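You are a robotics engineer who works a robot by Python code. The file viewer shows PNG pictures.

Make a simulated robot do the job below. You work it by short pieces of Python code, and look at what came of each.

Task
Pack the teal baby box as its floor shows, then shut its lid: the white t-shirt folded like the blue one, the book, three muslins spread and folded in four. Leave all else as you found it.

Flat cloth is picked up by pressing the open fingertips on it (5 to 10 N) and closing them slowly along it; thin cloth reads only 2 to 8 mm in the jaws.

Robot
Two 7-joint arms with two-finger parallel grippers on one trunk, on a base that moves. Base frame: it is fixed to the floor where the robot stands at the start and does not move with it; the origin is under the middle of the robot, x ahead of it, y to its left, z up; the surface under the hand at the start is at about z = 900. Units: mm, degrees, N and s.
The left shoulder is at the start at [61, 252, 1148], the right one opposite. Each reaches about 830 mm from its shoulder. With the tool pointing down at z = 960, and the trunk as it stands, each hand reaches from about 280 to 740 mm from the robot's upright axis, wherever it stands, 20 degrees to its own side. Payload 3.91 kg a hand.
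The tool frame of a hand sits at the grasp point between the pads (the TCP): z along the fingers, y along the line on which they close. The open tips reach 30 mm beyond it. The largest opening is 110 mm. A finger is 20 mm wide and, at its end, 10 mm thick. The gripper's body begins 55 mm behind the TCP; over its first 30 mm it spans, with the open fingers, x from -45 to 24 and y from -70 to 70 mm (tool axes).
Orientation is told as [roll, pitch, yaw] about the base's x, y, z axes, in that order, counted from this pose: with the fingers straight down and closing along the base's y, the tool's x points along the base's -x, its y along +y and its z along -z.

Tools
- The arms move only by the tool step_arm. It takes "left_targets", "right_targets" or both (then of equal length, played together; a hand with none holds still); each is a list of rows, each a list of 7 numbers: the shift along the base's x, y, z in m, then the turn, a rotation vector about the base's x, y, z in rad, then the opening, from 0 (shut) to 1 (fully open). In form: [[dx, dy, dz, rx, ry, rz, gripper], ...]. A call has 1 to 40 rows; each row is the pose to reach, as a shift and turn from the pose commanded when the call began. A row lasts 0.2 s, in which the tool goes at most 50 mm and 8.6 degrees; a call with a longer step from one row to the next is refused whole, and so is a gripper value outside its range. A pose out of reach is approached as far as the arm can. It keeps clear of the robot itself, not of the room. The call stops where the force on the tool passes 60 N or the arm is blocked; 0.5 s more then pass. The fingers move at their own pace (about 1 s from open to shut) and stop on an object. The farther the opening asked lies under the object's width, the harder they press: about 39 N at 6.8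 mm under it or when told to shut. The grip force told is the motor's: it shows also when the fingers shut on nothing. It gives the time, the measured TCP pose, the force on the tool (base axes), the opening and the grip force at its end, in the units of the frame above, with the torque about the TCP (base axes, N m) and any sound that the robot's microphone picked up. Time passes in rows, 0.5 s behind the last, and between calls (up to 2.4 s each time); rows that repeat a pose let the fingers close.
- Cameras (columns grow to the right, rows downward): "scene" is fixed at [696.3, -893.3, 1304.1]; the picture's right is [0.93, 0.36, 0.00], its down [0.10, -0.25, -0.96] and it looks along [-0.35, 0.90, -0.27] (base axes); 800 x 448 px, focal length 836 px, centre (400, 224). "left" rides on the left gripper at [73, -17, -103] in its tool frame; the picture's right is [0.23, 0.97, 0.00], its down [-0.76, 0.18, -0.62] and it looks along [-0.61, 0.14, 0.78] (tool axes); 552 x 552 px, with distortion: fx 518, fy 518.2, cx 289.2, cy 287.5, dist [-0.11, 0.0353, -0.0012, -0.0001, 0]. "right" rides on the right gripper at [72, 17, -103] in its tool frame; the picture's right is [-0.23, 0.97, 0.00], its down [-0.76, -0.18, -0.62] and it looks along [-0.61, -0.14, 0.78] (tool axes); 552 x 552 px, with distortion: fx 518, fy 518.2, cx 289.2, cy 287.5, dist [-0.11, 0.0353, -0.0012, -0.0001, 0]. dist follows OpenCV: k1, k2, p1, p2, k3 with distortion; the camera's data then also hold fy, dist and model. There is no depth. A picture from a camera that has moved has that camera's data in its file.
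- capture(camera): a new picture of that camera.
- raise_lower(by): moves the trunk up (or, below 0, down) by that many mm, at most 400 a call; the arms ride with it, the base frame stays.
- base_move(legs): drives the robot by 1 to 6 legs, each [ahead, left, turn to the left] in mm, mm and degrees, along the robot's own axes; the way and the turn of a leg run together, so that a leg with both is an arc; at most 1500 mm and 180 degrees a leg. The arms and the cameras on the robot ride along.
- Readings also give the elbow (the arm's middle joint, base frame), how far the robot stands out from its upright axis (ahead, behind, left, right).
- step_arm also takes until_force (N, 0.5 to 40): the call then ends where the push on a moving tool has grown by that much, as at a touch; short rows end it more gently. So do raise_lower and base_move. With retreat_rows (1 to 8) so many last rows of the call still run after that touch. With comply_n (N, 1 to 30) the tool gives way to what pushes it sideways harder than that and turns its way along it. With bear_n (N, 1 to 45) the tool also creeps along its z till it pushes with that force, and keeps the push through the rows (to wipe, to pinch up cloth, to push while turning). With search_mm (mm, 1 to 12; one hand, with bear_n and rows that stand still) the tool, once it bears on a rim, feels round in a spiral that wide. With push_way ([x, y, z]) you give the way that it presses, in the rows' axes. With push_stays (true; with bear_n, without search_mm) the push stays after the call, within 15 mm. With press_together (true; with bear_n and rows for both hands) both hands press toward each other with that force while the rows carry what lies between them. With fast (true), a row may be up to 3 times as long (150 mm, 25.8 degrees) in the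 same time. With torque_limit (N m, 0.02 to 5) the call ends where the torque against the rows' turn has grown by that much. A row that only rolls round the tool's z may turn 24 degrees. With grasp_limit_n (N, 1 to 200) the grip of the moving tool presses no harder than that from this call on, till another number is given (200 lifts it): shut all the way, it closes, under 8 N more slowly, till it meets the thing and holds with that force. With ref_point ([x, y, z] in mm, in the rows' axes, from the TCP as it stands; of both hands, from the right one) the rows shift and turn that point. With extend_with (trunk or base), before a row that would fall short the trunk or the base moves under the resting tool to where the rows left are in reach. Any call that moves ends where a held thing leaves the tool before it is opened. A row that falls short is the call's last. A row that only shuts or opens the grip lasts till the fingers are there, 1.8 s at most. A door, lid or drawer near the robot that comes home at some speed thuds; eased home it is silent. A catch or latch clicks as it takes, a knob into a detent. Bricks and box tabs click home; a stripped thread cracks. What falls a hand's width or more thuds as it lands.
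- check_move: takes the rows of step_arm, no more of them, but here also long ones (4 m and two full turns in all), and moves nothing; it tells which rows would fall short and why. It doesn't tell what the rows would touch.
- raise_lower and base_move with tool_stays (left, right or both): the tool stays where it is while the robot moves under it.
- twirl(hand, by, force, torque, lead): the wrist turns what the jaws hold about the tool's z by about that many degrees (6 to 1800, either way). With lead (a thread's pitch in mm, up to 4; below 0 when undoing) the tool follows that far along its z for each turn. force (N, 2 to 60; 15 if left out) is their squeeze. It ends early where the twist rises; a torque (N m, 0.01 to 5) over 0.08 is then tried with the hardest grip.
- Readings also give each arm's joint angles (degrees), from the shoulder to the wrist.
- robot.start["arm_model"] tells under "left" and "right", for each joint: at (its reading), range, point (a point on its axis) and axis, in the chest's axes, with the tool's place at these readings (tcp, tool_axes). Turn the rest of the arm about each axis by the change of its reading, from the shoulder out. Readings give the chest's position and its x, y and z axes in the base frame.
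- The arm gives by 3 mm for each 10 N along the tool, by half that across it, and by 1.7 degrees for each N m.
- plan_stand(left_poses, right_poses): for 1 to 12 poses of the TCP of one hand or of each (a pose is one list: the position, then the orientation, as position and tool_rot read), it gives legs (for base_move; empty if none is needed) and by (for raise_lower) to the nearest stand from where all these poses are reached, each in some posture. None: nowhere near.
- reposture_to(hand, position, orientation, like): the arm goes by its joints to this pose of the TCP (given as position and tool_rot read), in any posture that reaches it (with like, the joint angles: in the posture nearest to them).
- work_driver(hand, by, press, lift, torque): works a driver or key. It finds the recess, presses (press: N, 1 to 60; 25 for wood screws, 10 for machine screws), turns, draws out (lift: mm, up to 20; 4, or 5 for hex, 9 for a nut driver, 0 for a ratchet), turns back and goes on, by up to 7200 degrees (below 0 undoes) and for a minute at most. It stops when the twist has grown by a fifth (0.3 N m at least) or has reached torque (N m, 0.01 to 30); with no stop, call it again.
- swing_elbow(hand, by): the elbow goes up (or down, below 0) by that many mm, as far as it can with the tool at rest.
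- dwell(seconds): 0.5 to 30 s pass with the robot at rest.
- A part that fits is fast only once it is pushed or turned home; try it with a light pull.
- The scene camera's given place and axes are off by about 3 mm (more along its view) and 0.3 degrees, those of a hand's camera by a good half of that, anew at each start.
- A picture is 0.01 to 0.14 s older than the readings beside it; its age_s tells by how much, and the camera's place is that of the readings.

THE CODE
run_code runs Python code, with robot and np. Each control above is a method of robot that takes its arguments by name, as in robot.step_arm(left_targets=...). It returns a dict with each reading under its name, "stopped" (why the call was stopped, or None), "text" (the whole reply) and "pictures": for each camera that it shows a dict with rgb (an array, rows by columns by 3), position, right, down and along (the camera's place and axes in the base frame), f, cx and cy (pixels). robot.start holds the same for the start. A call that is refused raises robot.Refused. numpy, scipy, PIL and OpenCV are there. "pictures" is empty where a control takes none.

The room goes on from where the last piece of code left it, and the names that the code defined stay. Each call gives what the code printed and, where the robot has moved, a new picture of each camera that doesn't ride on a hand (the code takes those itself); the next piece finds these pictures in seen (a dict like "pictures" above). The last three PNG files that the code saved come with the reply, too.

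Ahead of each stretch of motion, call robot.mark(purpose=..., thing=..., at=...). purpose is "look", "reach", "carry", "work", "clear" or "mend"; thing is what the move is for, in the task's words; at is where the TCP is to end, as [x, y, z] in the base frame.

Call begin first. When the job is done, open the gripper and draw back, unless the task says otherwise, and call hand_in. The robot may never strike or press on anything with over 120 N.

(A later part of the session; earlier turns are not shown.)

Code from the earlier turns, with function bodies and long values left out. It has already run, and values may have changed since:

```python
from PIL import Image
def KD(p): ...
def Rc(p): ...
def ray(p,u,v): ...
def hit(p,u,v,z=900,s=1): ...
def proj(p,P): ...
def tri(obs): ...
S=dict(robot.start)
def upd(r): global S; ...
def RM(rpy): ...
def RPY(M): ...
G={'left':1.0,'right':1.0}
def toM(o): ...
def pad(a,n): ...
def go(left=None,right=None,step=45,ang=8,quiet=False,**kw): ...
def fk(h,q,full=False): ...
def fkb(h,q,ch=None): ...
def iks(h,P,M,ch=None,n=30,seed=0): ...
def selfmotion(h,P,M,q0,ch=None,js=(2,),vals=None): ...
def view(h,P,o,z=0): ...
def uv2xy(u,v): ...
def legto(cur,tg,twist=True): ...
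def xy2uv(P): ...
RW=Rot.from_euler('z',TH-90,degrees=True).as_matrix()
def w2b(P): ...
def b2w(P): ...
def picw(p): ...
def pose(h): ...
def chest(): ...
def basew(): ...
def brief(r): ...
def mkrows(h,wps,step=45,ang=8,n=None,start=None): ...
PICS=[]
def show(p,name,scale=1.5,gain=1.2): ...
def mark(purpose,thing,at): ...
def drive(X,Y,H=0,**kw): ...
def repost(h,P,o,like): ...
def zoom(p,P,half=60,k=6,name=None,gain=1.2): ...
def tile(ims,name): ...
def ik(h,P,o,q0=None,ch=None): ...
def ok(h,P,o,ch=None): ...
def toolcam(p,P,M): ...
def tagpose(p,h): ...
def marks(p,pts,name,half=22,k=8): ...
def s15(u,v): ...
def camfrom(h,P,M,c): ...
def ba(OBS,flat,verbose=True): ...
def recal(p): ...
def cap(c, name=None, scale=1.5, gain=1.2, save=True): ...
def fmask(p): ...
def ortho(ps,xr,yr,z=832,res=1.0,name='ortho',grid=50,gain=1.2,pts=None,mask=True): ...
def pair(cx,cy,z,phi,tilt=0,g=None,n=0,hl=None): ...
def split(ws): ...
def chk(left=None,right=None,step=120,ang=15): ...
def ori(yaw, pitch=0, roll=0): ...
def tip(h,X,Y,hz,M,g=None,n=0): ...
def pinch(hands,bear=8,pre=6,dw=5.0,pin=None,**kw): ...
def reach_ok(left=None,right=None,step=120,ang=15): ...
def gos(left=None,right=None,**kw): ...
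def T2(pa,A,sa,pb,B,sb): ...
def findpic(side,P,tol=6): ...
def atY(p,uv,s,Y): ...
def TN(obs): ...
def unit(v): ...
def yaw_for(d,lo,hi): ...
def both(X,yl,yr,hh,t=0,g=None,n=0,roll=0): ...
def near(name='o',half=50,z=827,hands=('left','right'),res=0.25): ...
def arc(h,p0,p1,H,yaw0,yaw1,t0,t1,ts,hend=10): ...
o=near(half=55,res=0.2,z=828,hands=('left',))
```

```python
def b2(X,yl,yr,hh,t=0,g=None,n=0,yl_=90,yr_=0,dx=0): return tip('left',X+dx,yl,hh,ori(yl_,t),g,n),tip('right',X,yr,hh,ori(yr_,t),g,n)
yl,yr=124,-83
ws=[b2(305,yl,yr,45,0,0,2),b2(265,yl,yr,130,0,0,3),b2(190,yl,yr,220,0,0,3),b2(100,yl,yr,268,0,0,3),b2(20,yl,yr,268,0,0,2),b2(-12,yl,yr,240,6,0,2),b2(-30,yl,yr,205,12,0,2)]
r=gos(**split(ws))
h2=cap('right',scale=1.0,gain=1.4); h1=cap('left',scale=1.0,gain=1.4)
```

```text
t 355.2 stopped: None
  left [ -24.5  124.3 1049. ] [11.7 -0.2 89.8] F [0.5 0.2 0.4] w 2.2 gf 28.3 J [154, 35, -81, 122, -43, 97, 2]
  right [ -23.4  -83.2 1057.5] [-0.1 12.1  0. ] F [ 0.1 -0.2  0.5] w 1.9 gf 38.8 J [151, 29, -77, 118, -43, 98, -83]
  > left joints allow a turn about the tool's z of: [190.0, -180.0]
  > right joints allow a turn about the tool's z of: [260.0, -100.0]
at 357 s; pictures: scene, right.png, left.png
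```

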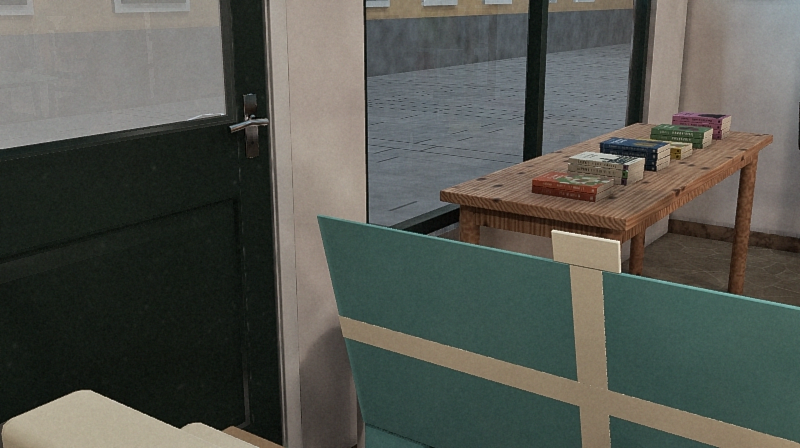

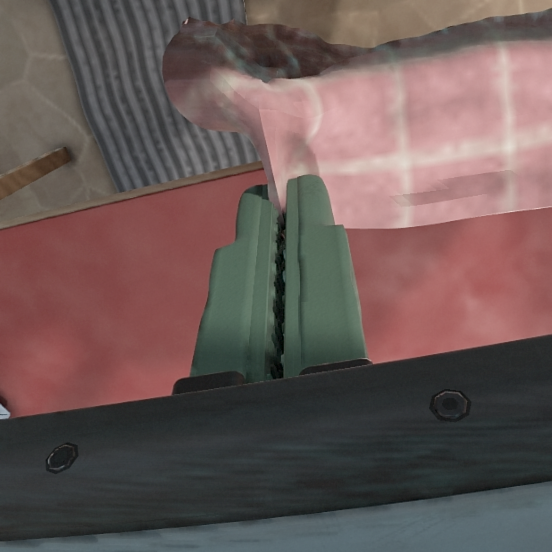

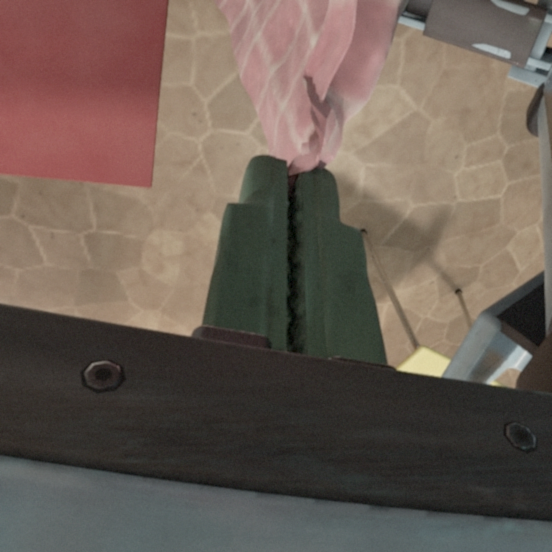

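```python
w=b2(-30,yl+20,yr-20,205,12,0,14)
r=go(left=[w[0]],right=[w[1]],until_force=0.8,quiet=True); print(r['stopped'],pose('left')[0]-pose('right')[0])
yl=pose('left')[0][1]-2; yr=pose('right')[0][1]+2
mark('work','pink muslin',[290,yl,850])
ws=[b2(-10,yl,yr,200,11,0,1),b2(40,yl,yr,185,10,0,2,dx=-4),b2(115,yl,yr,145,8,0,3,dx=-10),b2(190,yl,yr,92,6,0,3,dx=-15),b2(258,yl,yr,42,3,0,3,dx=-20),b2(298,yl,yr,14,0,0,2,dx=-22),b2(305,yl,yr,7,0,0,1,dx=-22)]
r=gos(**split(ws))
def unpinch(hands,to,pin=None,bear=3,pre=3):
    args={}; pin=pin or {}
    for h in hands:
        d=RW@np.array(pin.get(h,[0,0,0]),float)
        args[h+'_targets']=[[0,0,0,0,0,0,0.0]]*pre+[[float(x) for x in list(-d*w/2000)+[0,0,0,w/110]] for w in np.linspace(14,to,5)]
    r=upd(robot.step_arm(**args,bear_n=bear))
    for h in hands: G[h]=to/110
    brief(r)
unpinch(['left','right'],42,pin={'left':[-1,0,0],'right':[0,1,0]})
h2=cap('right',scale=1.0,gain=1.4); h1=cap('left',scale=1.0,gain=1.4)
```

```text
stopped in row 6 (left hand): the force on the tool changed by as much as was asked; the commanded pose now lies on the row's line, as far along as the tool got [ -1.19619915 216.70299746  -8.9       ]
t 362.6 stopped: None
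  left [282.8 127.4 855.2] [-0.2  0.1 89.9] F [0.1 0.  0. ] w 2.2 gf 28.4 J [129, 21, -96, 73, -83, 86, -38]
  right [304.5 -86.2 860.4] [-0.1 -0.1 -0.2] F [-0.3  0.3  0.3] w 1.9 gf 39.0 J [128, 14, -93, 62, -85, 89, -131]
  > left joints allow a turn about the tool's z of: [130.0, -210.0]
  > right joints allow a turn about the tool's z of: [320.0, -40.0]
t 364.6 stopped: None
  left [303.5 127.1 851.8] [ 0.   0.1 90. ] F [0.1 0.3 0.2] w 41.8 gf 0.1 J [129, 18, -96, 66, -83, 87, -42]
  right [ 304.4 -107.   857.7] [-0.1 -0.2 -0.1] F [-0.2 -0.3  0.3] w 42.2 gf 0.1 J [128, 17, -93, 65, -85, 89, -132]
  > left joints allow a turn about the tool's z of: [130.0, -210.0]
  > right joints allow a turn about the tool's z of: [300.0, -40.0]
at 365 s; pictures: scene, right.png, left.png
```

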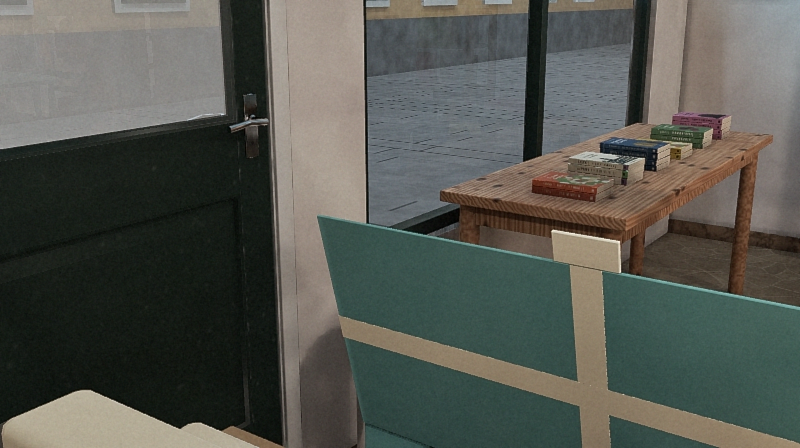

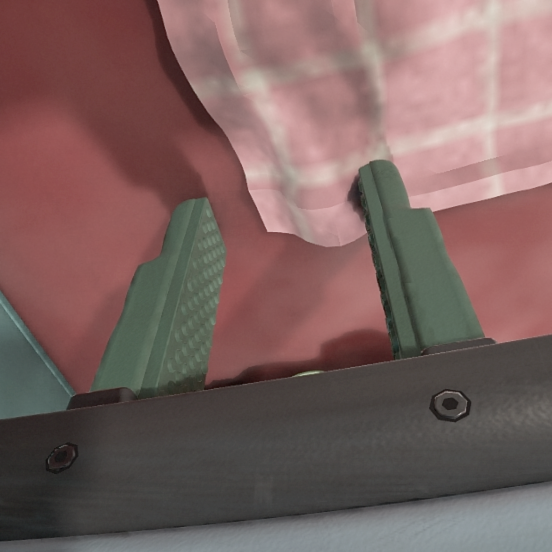

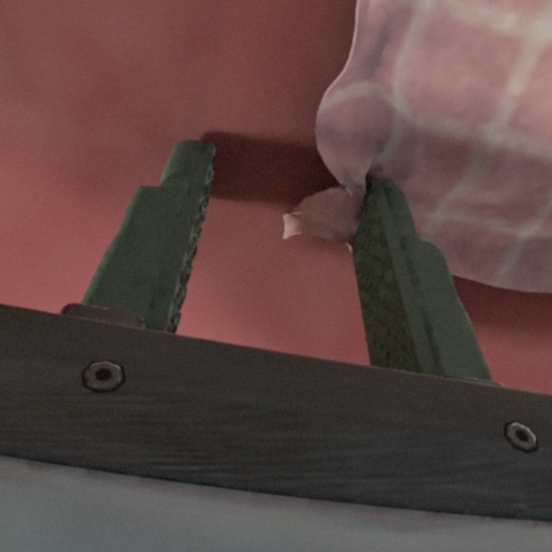

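```python
mark('clear','pink muslin',[85,110,1100])
r=gos(left=[tip('left',303,127,50,ori(90),None,2),tip('left',270,125,130,ori(60),0.7,2),([90,110,1100],[0,2,-12],1.0)],right=[tip('right',304,-107,50,ori(0),None,2),tip('right',270,-105,130,ori(3),0.7,2),([90,-100,1100],[0,2,12],1.0,7)])
h1=cap('left',save=False); h2=cap('right',save=False)
tile([ortho([h1],(20,380),(-150,220),z=829,res=0.6,name=None),ortho([h2],(20,380),(-150,220),z=829,res=0.6,name=None)],'o')
```

```text
t 368.3 stopped: None
  left [  90.3  110.  1100. ] [ -0.3   2.  -12.1] F [0.2 0.3 0.4] w 109.9 gf 0.1 J [150, 27, -76, 99, -58, 110, -110]
  right [  90.  -100.  1099.5] [ 0.1  2.  12.2] F [0.2 0.1 0.3] w 109.5 gf 0.0 J [153, 28, -80, 100, -57, 107, -113]
  > left joints allow a turn about the tool's z of: [60.0, -290.0]
  > right joints allow a turn about the tool's z of: [290.0, -60.0]
at 368 s; pictures: scene, o.png
```

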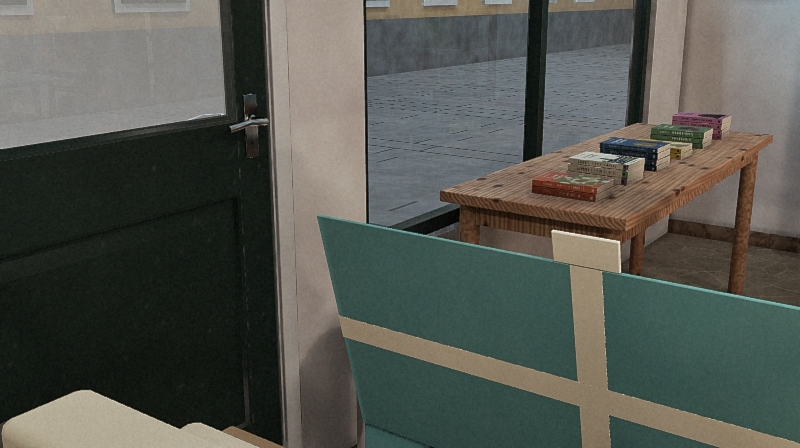

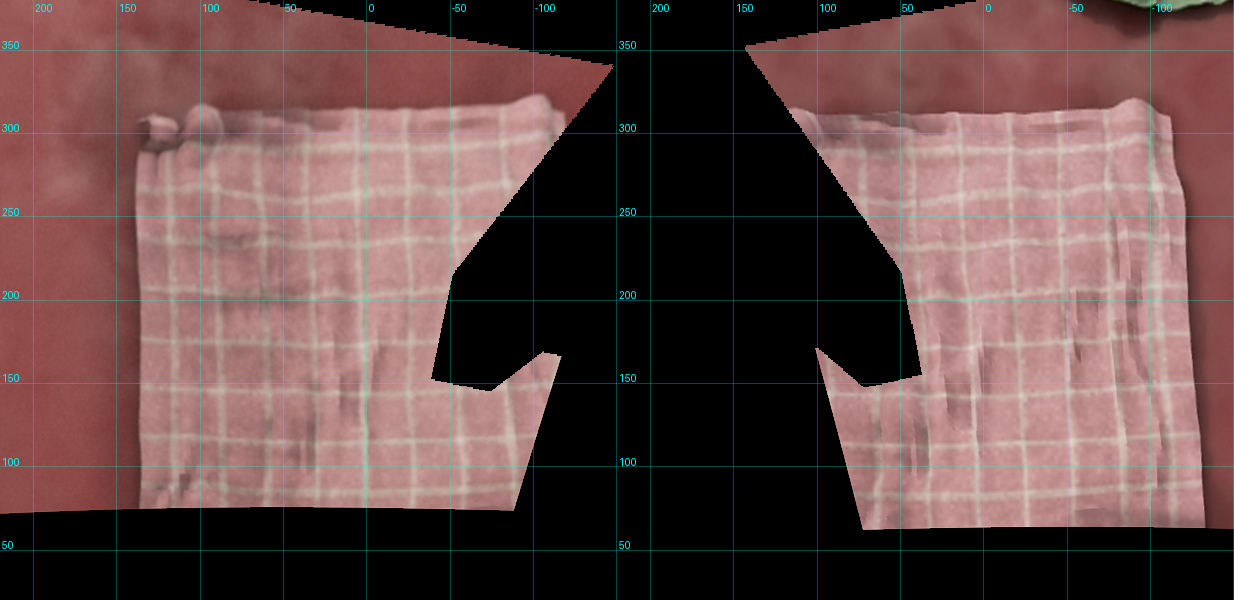

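```python
mark('work','pink muslin',[285,116,850])
Mi=ori(115)
r=gos(left=[tip('left',279,114,60,Mi,0.0),tip('left',279,114,5,Mi,0.0,3)],right=[tip('right',176,-110,90,ori(-90),0.4,16)],quiet=True)
unpinch(['left'],50,pin={'left':[-0.906,-0.423,0]},bear=3,pre=6)
h1=cap('left',scale=1.0,gain=1.4)
r=gos(left=[tip('left',300,124,45,Mi,None,2),tip('left',240,123,70,ori(100),0.42,2),tip('left',176,122,30,ori(90),0.4,2)],right=[tip('right',176,-110,30,ori(-90),0.4,6)])
o=near(half=55,res=0.25,z=828)
```

```text
t 375.1 stopped: None
  left [301.1 124.5 846.9] [  0.3   0.  115.3] F [-0.6 -0.2  2.7] w 49.6 gf 0.0 J [133, 17, -105, 66, -76, 82, -17]
  right [ 175.8 -110.   944.5] [  0.2   0.1 -90.2] F [-0.  -0.3  0.6] w 44.0 gf 0.1 J [149, 28, -105, 99, -68, 84, -23]
  > left joints allow a turn about the tool's z of: [150.0, -190.0]
t 376.9 stopped: None
  left [175.9 122.  877.4] [-0.4  0.  89.8] F [0.3 0.3 0.2] w 43.7 gf 0.2 J [139, 29, -102, 102, -78, 82, -19]
  right [ 176.1 -110.2  883.9] [ -0.1  -0.1 -89.9] F [-0.  -0.3  0.6] w 44.0 gf 0.1 J [145, 28, -109, 101, -73, 78, -21]
  > left joints allow a turn about the tool's z of: [150.0, -210.0]
  > right joints allow a turn about the tool's z of: [210.0, -150.0]
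at 377 s; pictures: scene, left.png, o.png
```

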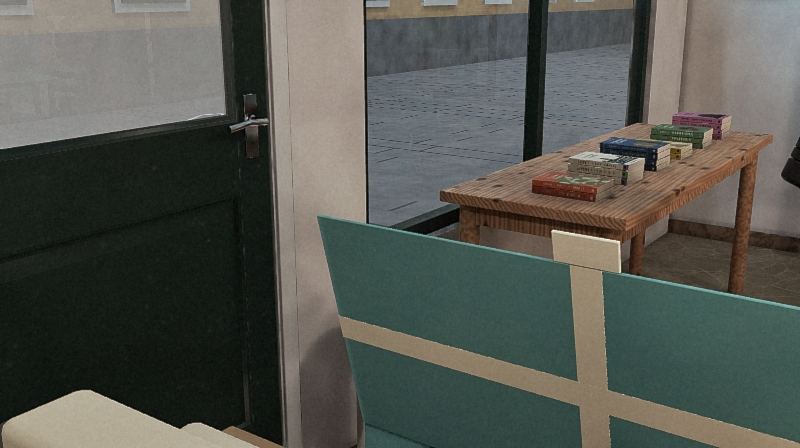

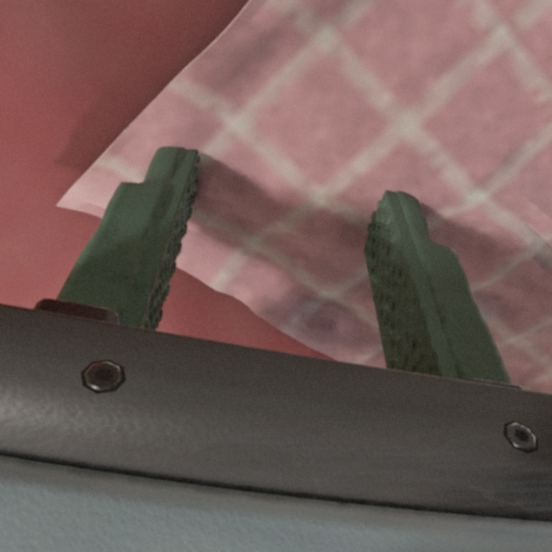

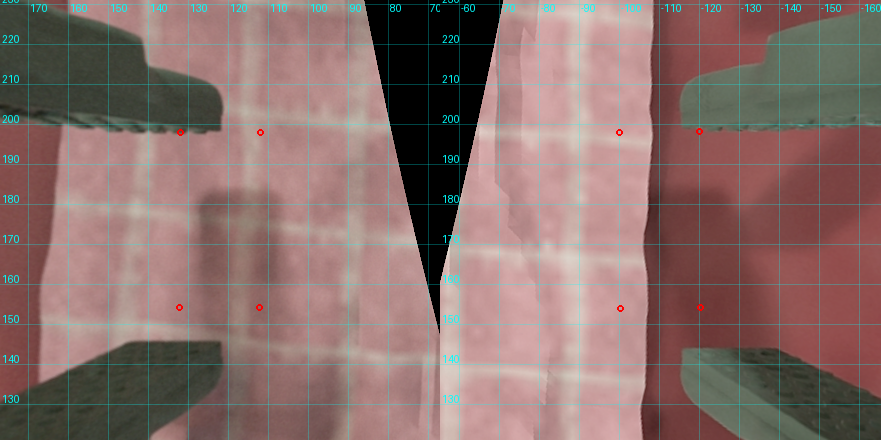

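```python
print('corner',hit(h1,57,206,826).round())
mark('look','pink muslin',[75,-60,1120])
r=gos(right=[tip('right',150,-100,130,ori(-60),0.7,2),([75,-55,1125],[0,2,12],1.0)],quiet=True)
h2=cap('right',save=False)
_=ortho([h2],(20,380),(-150,220),z=828,res=0.5,grid=20)
```

```text
corner [349. 162. 826.]
at 380 s; pictures: scene, ortho.png
```

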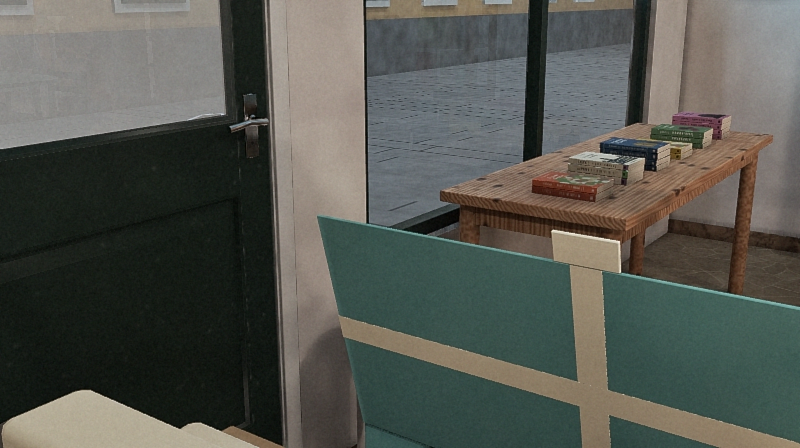

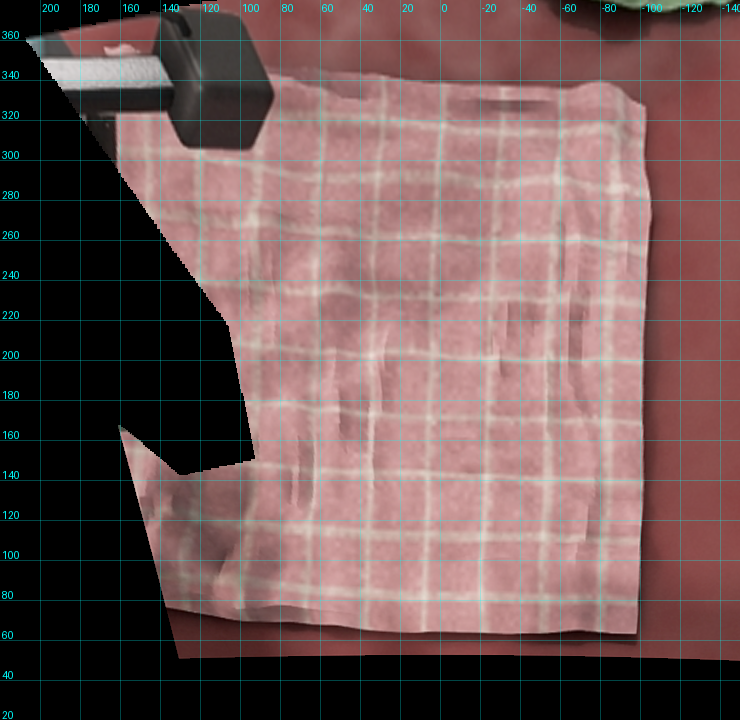

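```python
mark('reach','pink muslin',[208,150,850])
r=gos(left=[tip('left',208,150,30,ori(93),0.38,12),tip('left',208,150,9,ori(93),0.38,2)],right=[tip('right',170,-85,120,ori(-70),0.5,9),tip('right',196,-93,40,ori(-88),0.38,3),tip('right',196,-93,9,ori(-88),0.38,2)])
o=near(half=45,res=0.22,z=826)
```

```text
t 383.8 stopped: None
  left [208.  149.8 856.7] [ 0.2 -0.2 93.1] F [0.3 0.3 0.4] w 40.7 gf 0.0 J [136, 31, -103, 96, -80, 81, -23]
  right [196.2 -93.1 862. ] [ -0.1   0.5 -88.1] F [-0.2 -0.1  0.5] w 42.2 gf 0.1 J [142, 24, -109, 96, -74, 76, -25]
  > left joints allow a turn about the tool's z of: [140.0, -200.0]
  > right joints allow a turn about the tool's z of: [210.0, -140.0]
at 384 s; pictures: scene, o.png
```

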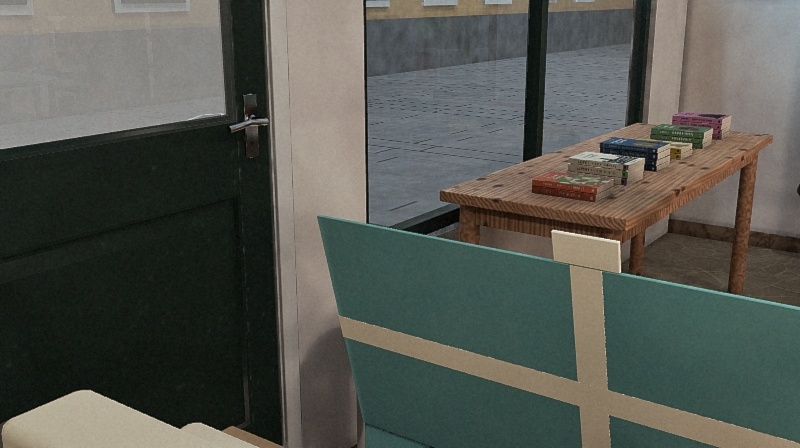

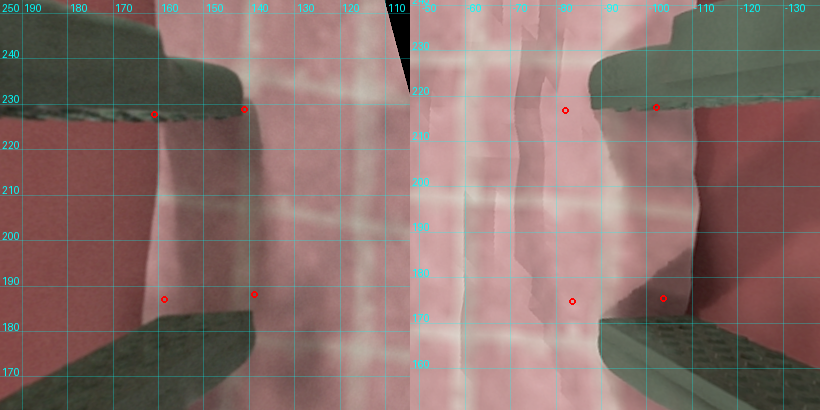

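```python
r=gos(left=[tip('left',210,149,5,ori(93),None,1)],right=[tip('right',197.5,-94,5,ori(-88),None,1)],quiet=True)
mark('work','pink muslin',[185,149,860])
r=pinch(['left','right'],bear=7,pre=4,dw=4,grasp_limit_n=25)
h1=cap('left',scale=0.9,gain=1.4); h2=cap('right',scale=0.9,gain=1.4)
assert S['left_width']>1.2 and S['right_width']>1.2
```

```text
t 388.0 stopped: None
  left [209.9 148.7 846.9] [-0.1 -0.  92.9] F [0.7 1.2 7.6] w 1.9 gf 23.9 J [135, 31, -104, 95, -81, 81, -24]
  right [197.5 -93.6 854.4] [  0.   -0.1 -88.1] F [ 0.1 -1.1  8.1] w 1.9 gf 24.5 J [141, 24, -110, 95, -75, 76, -25]
  > left_mean force: [0.43, -0.06, 5.92]
  > right_mean force: [-0.56, 0.32, 6.08]
  > left joints allow a turn about the tool's z of: [140.0, -200.0]
  > right joints allow a turn about the tool's z of: [210.0, -140.0]
at 388 s; pictures: scene, left.png, right.png
```

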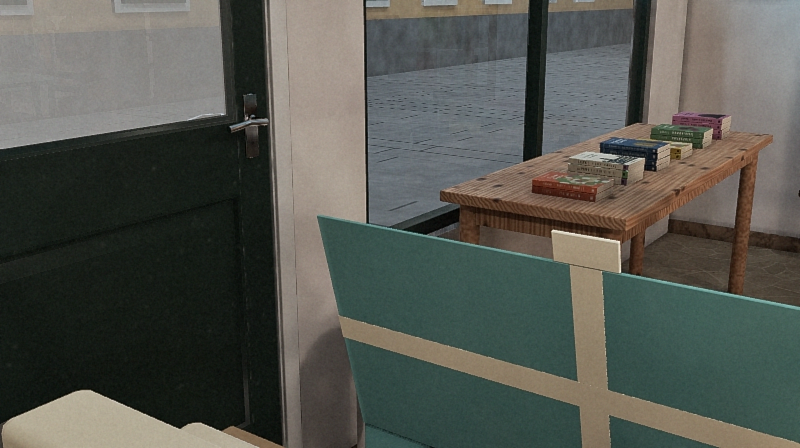

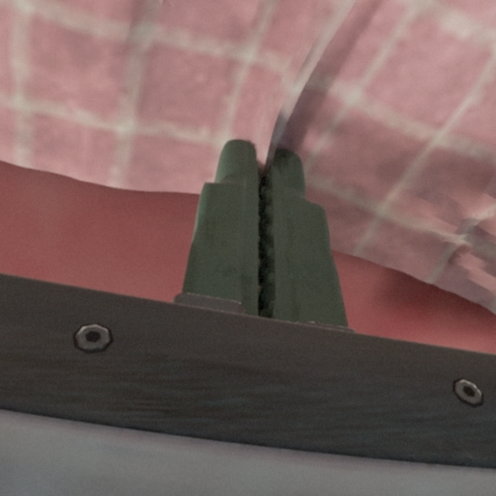

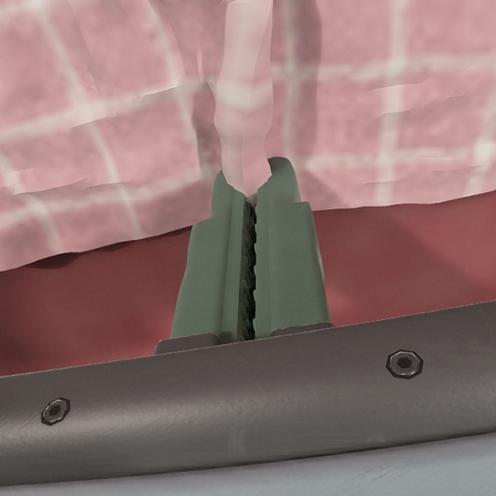

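```python
print(pose('left')[0], pose('right')[0], G, basew())
```

```text
[209.87461063 148.70417311 846.9       ] [197.45324811 -93.62463193 854.4       ] {'left': 0.0, 'right': 0.0} [np.float64(-334.97050613942866), np.float64(7.281195005009752), -0.20000000000000284]
at 388 s; pictures: none, as the robot has not moved
```

```python
pl=cap('left',save=False); pr=cap('right',save=False)
tile([Image.fromarray(pl['rgb']),Image.fromarray(pr['rgb'])],'a')
ortho([pl,pr],(20,400),(-180,240),z=827,res=0.6,name='o')
print(S['left_width'],S['right_width'])
```

```text
1.9 1.9
at 388 s; pictures: a.png, o.png
```

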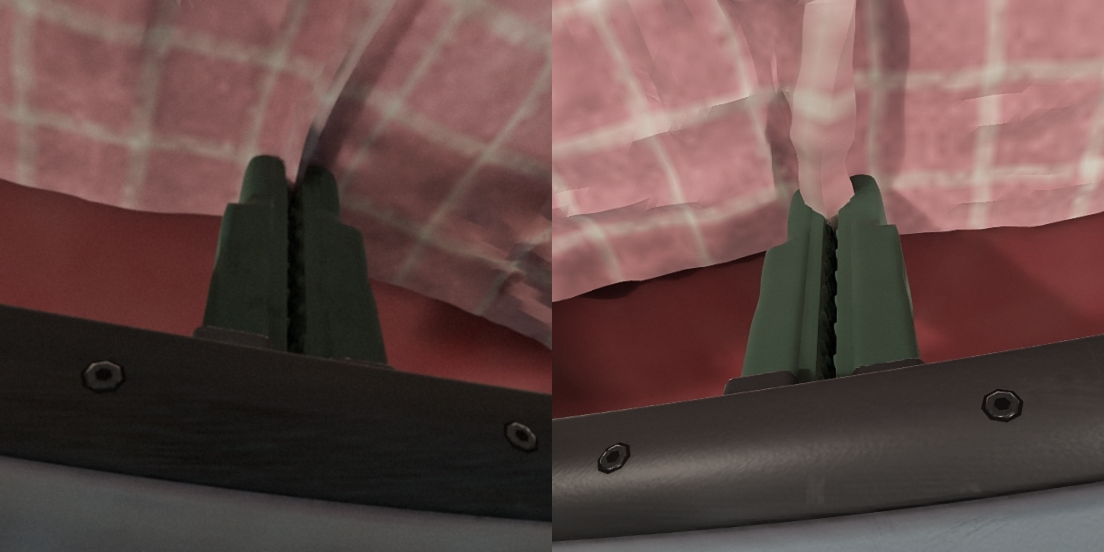

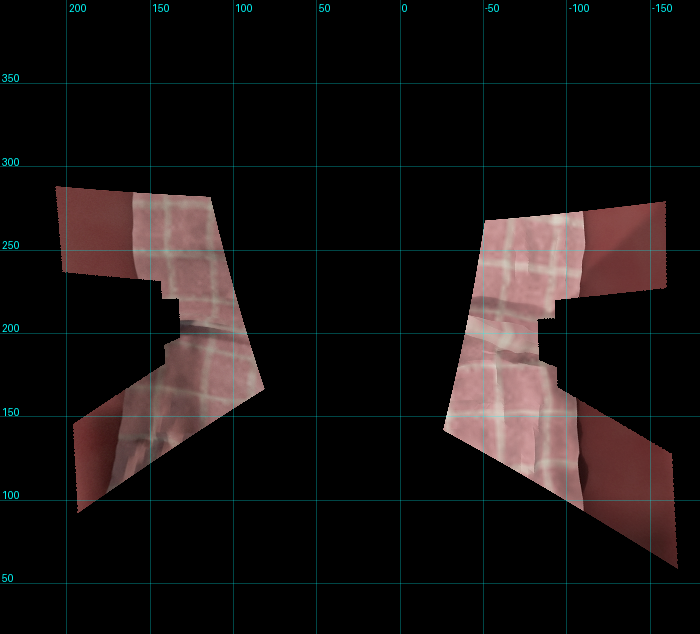

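```python
yl,yr=149.5,-94.5
mark('work','pink muslin',[60,28,1000])
ws=[(tip('left',207,yl,60,ori(92),0),tip('right',199,yr,60,ori(-89),0)),
    (tip('left',200,yl,125,ori(90),0),tip('right',198,yr,125,ori(-90),0)),
    both(170,yl,yr,152,0,0),both(110,yl,yr,156,0,0),both(60,yl,yr,150,0,0),both(45,yl,yr,146,0,0)]
r=gos(**split(ws),step=28)
pl=cap('left',save=False); pr=cap('right',save=False)
tile([Image.fromarray(pl['rgb']),Image.fromarray(pr['rgb'])],'a')
```

```text
t 391.3 stopped: None
  left [ 45.  149.6 990.6] [-0.1  0.  90.2] F [0.3 0.3 0.4] w 1.9 gf 23.9 J [153, 40, -92, 124, -62, 91, -5]
  right [ 45.  -95.1 996.1] [  0.   -0.1 -90.1] F [ 0.1 -0.5  0.3] w 1.9 gf 23.9 J [153, 32, -91, 121, -61, 90, -2]
  > left joints allow a turn about the tool's z of: [170.0, -180.0]
  > right joints allow a turn about the tool's z of: [180.0, -180.0]
at 392 s; pictures: scene, a.png
```

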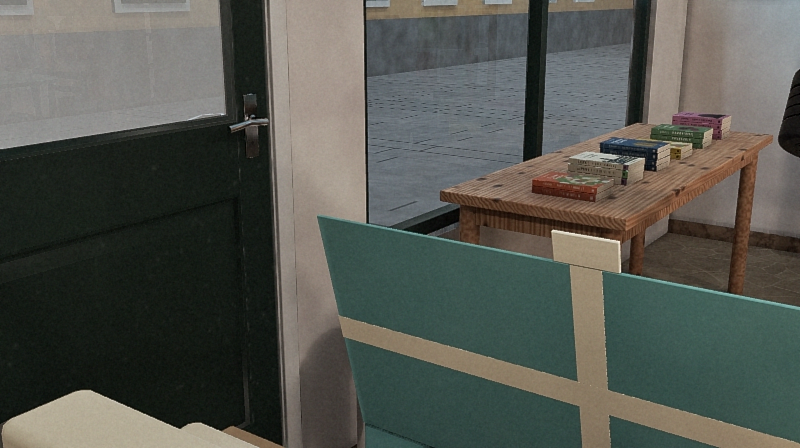

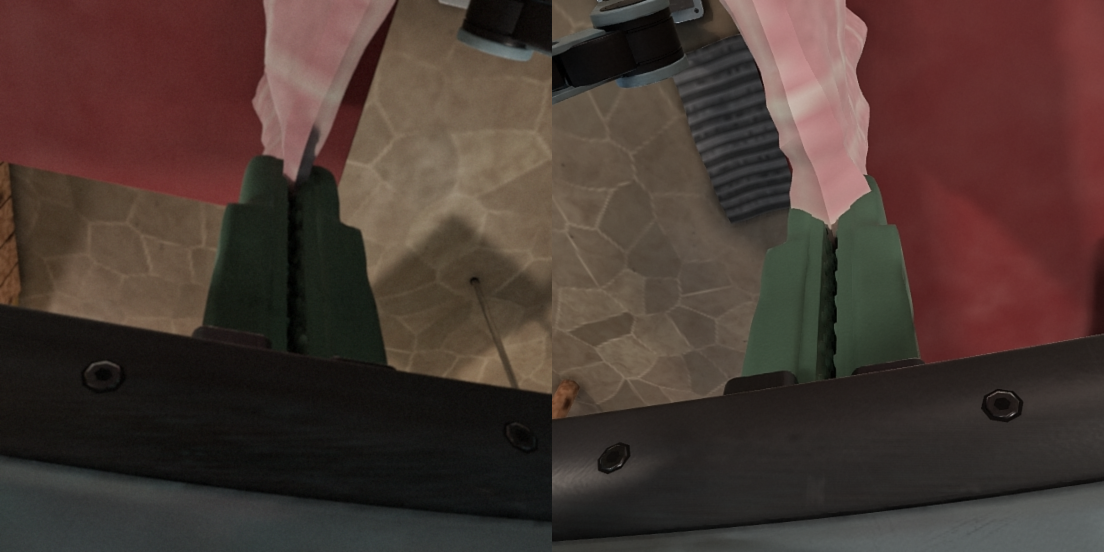

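```python
mark('work','pink muslin',[195,28,865])
ws=[both(X,yl,yr,h,0,0) for X,h in [(55,126),(80,108),(110,86),(140,60),(170,32),(192,9)]]
r=gos(**split(ws),step=20)
near('o',half=70,res=0.3)
```

```text
t 395.6 stopped: None
  left [192.4 150.  857. ] [ 0.4  0.1 89.7] F [0.1 0.  0.3] w 1.9 gf 24.2 J [134, 33, -100, 100, -81, 83, -24]
  right [192.  -94.3 863.1] [  0.    0.  -89.9] F [ 0.1 -0.2  0.8] w 1.9 gf 23.7 J [137, 26, -102, 97, -79, 81, -21]
  > left joints allow a turn about the tool's z of: [140.0, -200.0]
  > right joints allow a turn about the tool's z of: [210.0, -150.0]
at 396 s; pictures: scene, o.png
```

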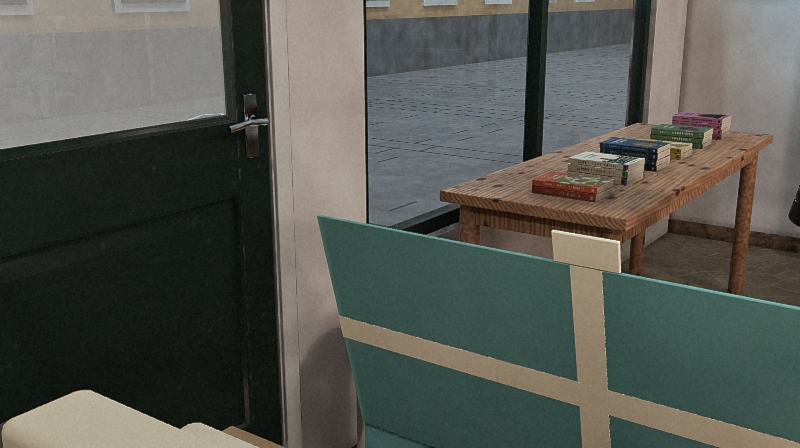

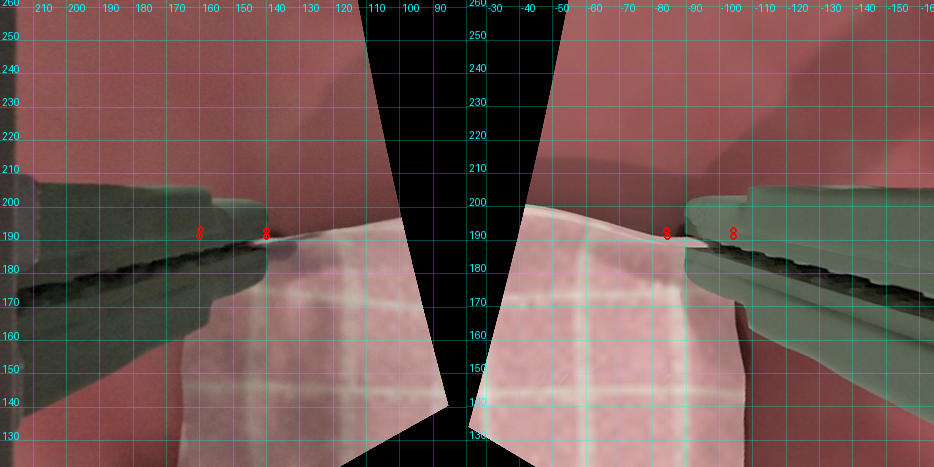

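```python
mark('clear','pink muslin',[200,28,900])
ws=[both(192,yl,yr,9,0,0.22,2),both(203,yl,yr,22,0,0.25,1),both(208,yl,yr,55,0,0.3,1)]
r=gos(**split(ws),quiet=True)
mark('reach','pink muslin',[130,28,1030])
L=[tip('left',215,120,150,ori(140,0),0.36),tip('left',215,95,205,ori(172,5),0.38)]
R=[tip('right',130,-70,150,ori(-35,0),0.36),tip('right',40,-35,205,ori(5,-3),0.38)]
r=gos(left=L,right=R)
pl=cap('left',save=False); pr=cap('right',save=False)
tile([ortho([pl],(0,300),(-160,220),z=828,res=0.6,name=None),ortho([pr],(0,300),(-160,220),z=828,res=0.6,name=None)],'o')
```

```text
t 400.0 stopped: None
  left [ 217.8   95.2 1053.1] [  0.7  -4.9 172. ] F [0.4 0.1 0.3] w 42.5 gf 0.0 J [153, 16, -99, 71, -58, 101, 47]
  right [  37.5  -35.2 1059.1] [-0.2 -3.3  5.1] F [-0.  -0.3  0.2] w 42.2 gf 0.0 J [150, 20, -76, 111, -61, 101, -89]
  > left joints allow a turn about the tool's z of: [220.0, -130.0]
  > right joints allow a turn about the tool's z of: [270.0, -90.0]
at 400 s; pictures: scene, o.png
```

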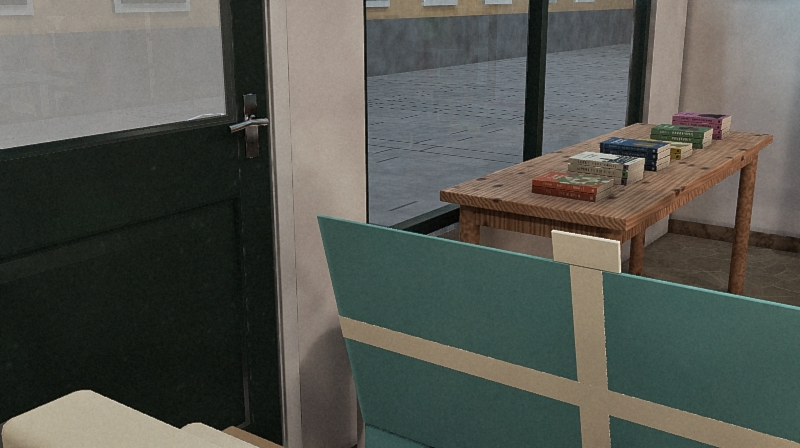

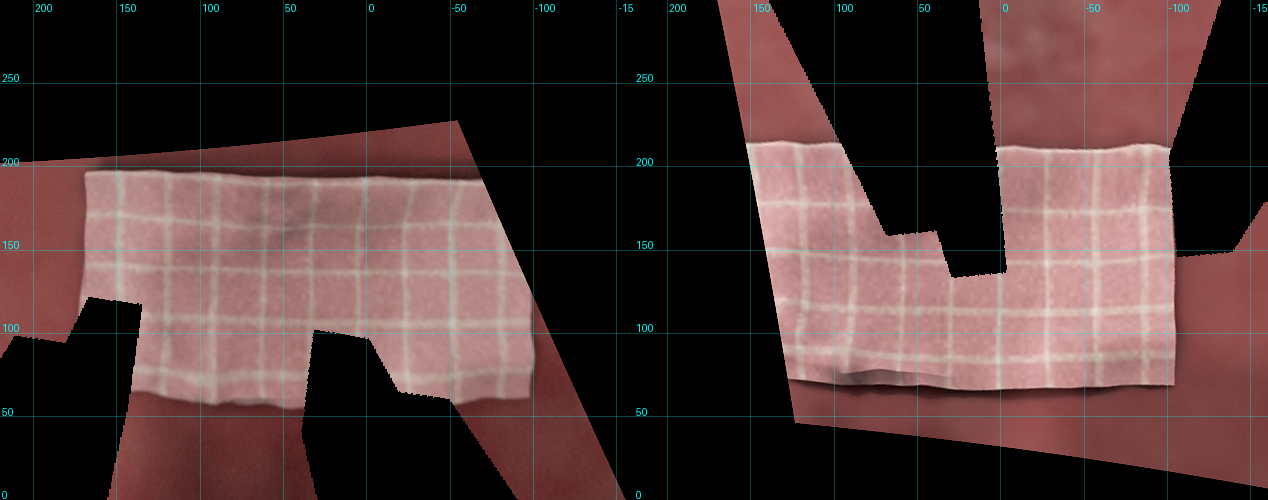

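```python
tile([Image.fromarray(pl['rgb']),Image.fromarray(pr['rgb']).rotate(180)],'a')
for tl in (0,6,10):
    L=[tip('left',186,40,90,ori(180,tl),0.38),tip('left',184,33,10,ori(180,tl),0.38)]
    R=[tip('right',74,25,90,ori(0,-tl),0.38),tip('right',78,31,10,ori(0,-tl),0.38)]
    print(tl); chk(L,R,45,8)
```

```text
0
5 every row is in reach
6
5 every row is in reach
10
5 every row is in reach
at 400 s; pictures: scene, a.png
```

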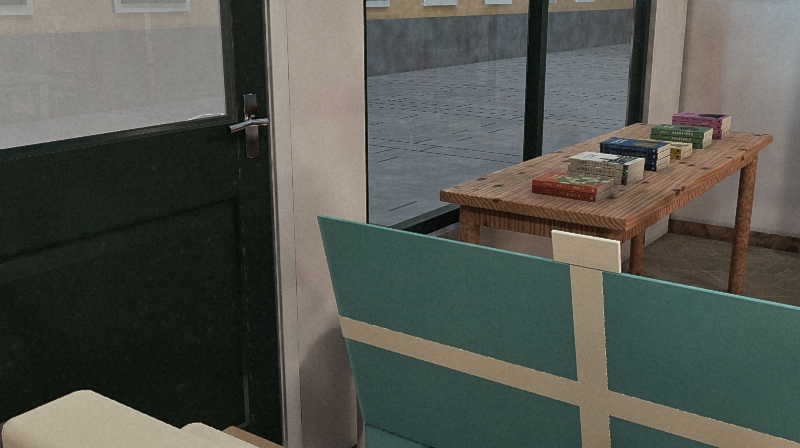

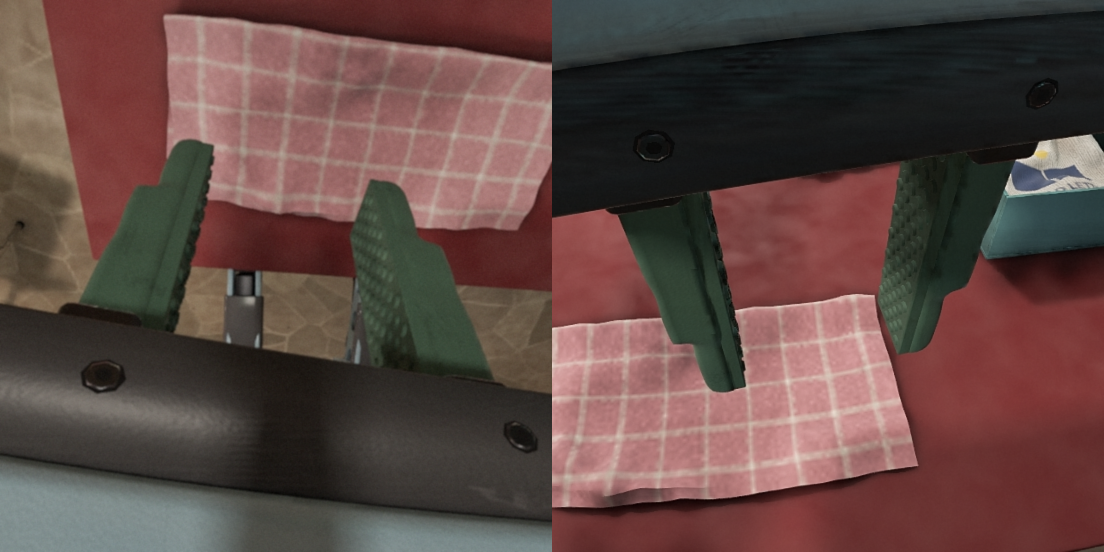

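```python
for sp in (106,100,95,90,80,60):
  for tl in (0,4):
    L=[tip('left',186,40,90,ori(180,tl),0.38),tip('left',184,33,10,ori(180,tl),0.38)]
    R=[tip('right',70,25,90,ori(0,-tl),0.38),tip('right',184-sp,31,10,ori(0,-tl),0.38)]
    print(sp,tl,end=' '); chk(L,R,45,8)
print([ (i,round(p['position'][0]),round(p['position'][1]),round(p['position'][2])) for i,p in enumerate(PICS) if p['position'][1]<-300][-30:])
```

```text
106 0 5 every row is in reach
106 4 5 every row is in reach
100 0 5 every row is in reach
100 4 5 every row is in reach
95 0 5 every row is in reach
95 4 5 every row is in reach
90 0 5 every row is in reach
90 4 5 every row is in reach
80 0 5 every row is in reach
80 4 5 every row is in reach
60 0 6 right hand would fall short: row 6 (row 6: the arm would meet the other arm; short by 32.0 mm and 0.0 degrees; another posture of the arm reaches the last pose; with extend_with the robot looks for a place from which the rows are in reach)
60 4 6 every row is in reach
[(60, 125, -581, 1173), (61, 389, -379, 1115), (62, 125, -581, 1173), (63, 295, -382, 1025), (64, 273, -382, 968), (65, 125, -581, 1173), (66, 187, -300, 1161), (67, 5, -647, 1147), (68, 463, -308, 1182), (69, 298, -382, 1009), (70, 293, -381, 967), (71, 117, -611, 1144), (72, 306, -382, 1052), (73, 124, -622, 1103), (74, 387, -381, 1099), (75, 124, -622, 1103), (76, 309, -381, 1055), (77, 275, -380, 971), (78, 124, -622, 1103), (79, 462, -310, 1183), (80, 124, -622, 1103), (81, 448, -306, 1168), (82, 24, -642, 1147), (83, 119, -586, 1063), (84, 362, -576, 1059), (85, 352, -564, 1098), (87, 24, -521, 1118), (88, 77, -369, 984), (90, 184, -466, 1083), (91, 173, -331, 983)]
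at 400 s; pictures: scene
```

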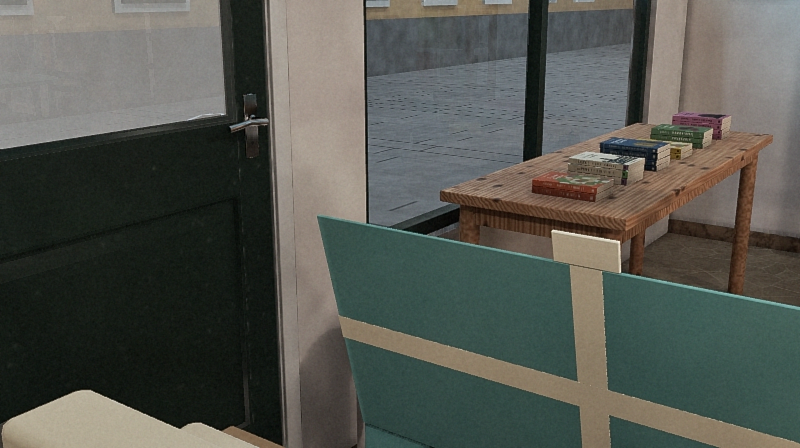

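```python
ims=[ortho([PICS[i]],(220,500),(-730,-200),z=829,res=0.8,name=None) for i in (66,68,79,81,85,90)]
W_=ims[0].width;H_=ims[0].height
I=Image.new('RGB',(2*W_,3*H_))
for k,im in enumerate(ims): I.paste(im,((k%2)*W_,(k//2)*H_))
I.save('o.png')
print([ (i,round(p['position'][0]),round(p['position'][1]),round(p['position'][2])) for i,p in enumerate(PICS) if p['position'][1]<-300][:40])
```

```text
[(32, 34, -390, 1183), (56, 24, -366, 1147), (58, 125, -580, 1173), (59, 309, -377, 1198), (60, 125, -581, 1173), (61, 389, -379, 1115), (62, 125, -581, 1173), (63, 295, -382, 1025), (64, 273, -382, 968), (65, 125, -581, 1173), (66, 187, -300, 1161), (67, 5, -647, 1147), (68, 463, -308, 1182), (69, 298, -382, 1009), (70, 293, -381, 967), (71, 117, -611, 1144), (72, 306, -382, 1052), (73, 124, -622, 1103), (74, 387, -381, 1099), (75, 124, -622, 1103), (76, 309, -381, 1055), (77, 275, -380, 971), (78, 124, -622, 1103), (79, 462, -310, 1183), (80, 124, -622, 1103), (81, 448, -306, 1168), (82, 24, -642, 1147), (83, 119, -586, 1063), (84, 362, -576, 1059), (85, 352, -564, 1098), (87, 24, -521, 1118), (88, 77, -369, 984), (90, 184, -466, 1083), (91, 173, -331, 983)]
at 400 s; pictures: o.png
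```

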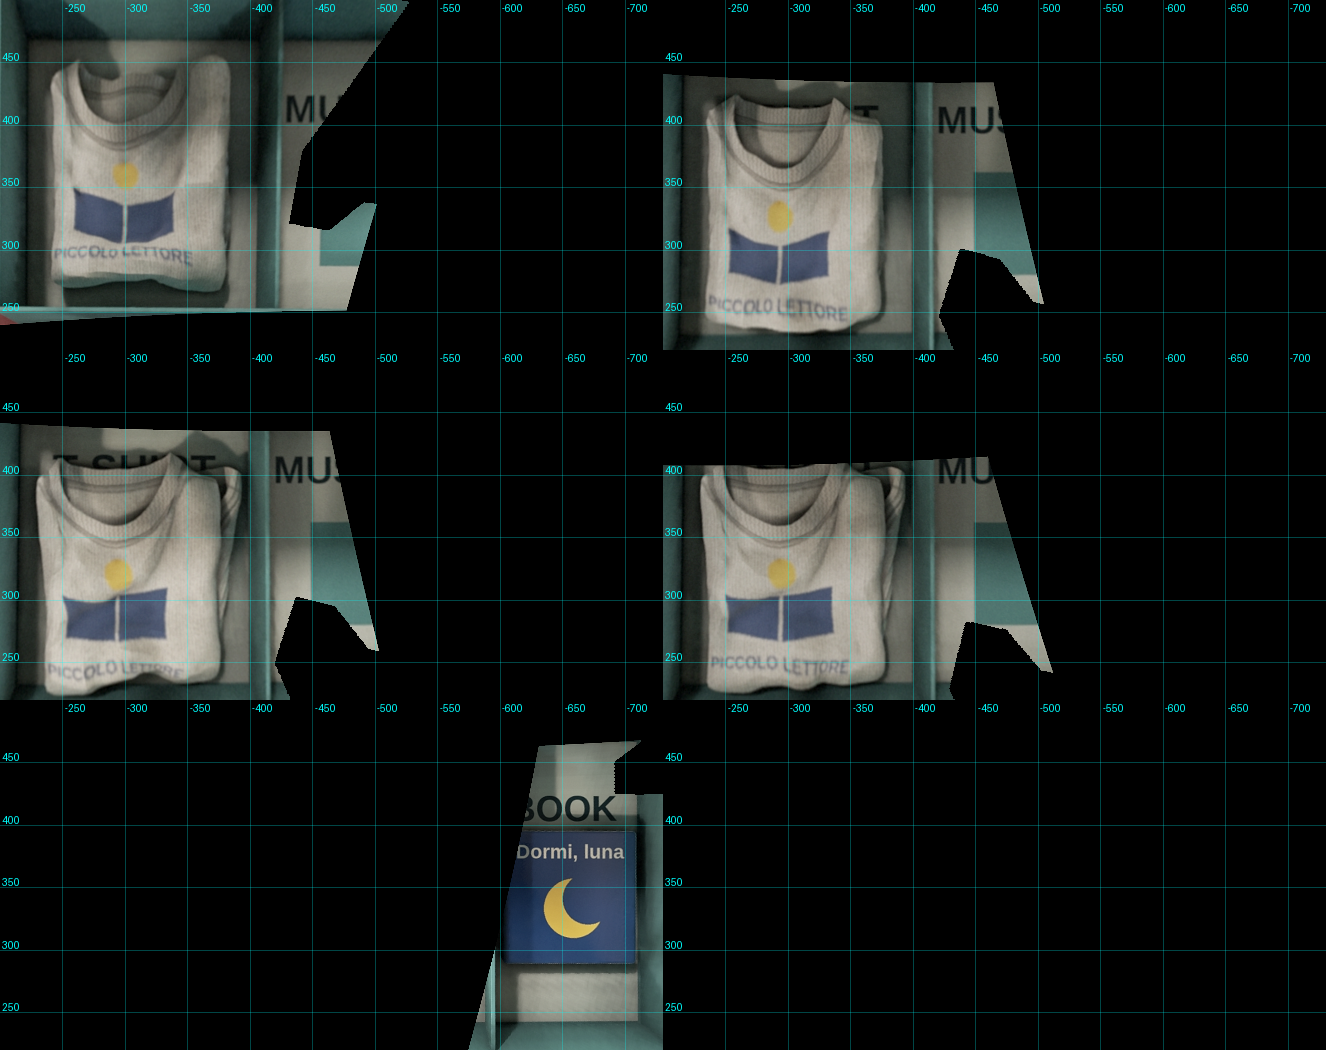

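```python
mark('reach','pink muslin',[134,32,858])
L=[tip('left',190,45,90,ori(180,3),0.38),tip('left',185,34,22,ori(180,3),0.38)]
R=[tip('right',72,20,90,ori(0,-3),0.38),tip('right',82,31,22,ori(0,-3),0.38)]
r=gos(L,R)
near('o',half=60,z=832,res=0.25)
```

```text
t 401.5 stopped: None
  left [186.4  34.4 869.1] [ -0.3  -3.2 180. ] F [0.5 0.2 0.6] w 42.5 gf 0.1 J [142, 13, -108, 88, -68, 77, 69]
  right [ 81.   32.  875.2] [-0.1 -2.9 -0.2] F [-0.2 -0.1  0.8] w 42.2 gf 0.1 J [135, 10, -94, 107, -83, 84, -83]
  > left joints allow a turn about the tool's z of: [240.0, -120.0]
  > right joints allow a turn about the tool's z of: [270.0, -90.0]
at 401 s; pictures: scene, o.png
```

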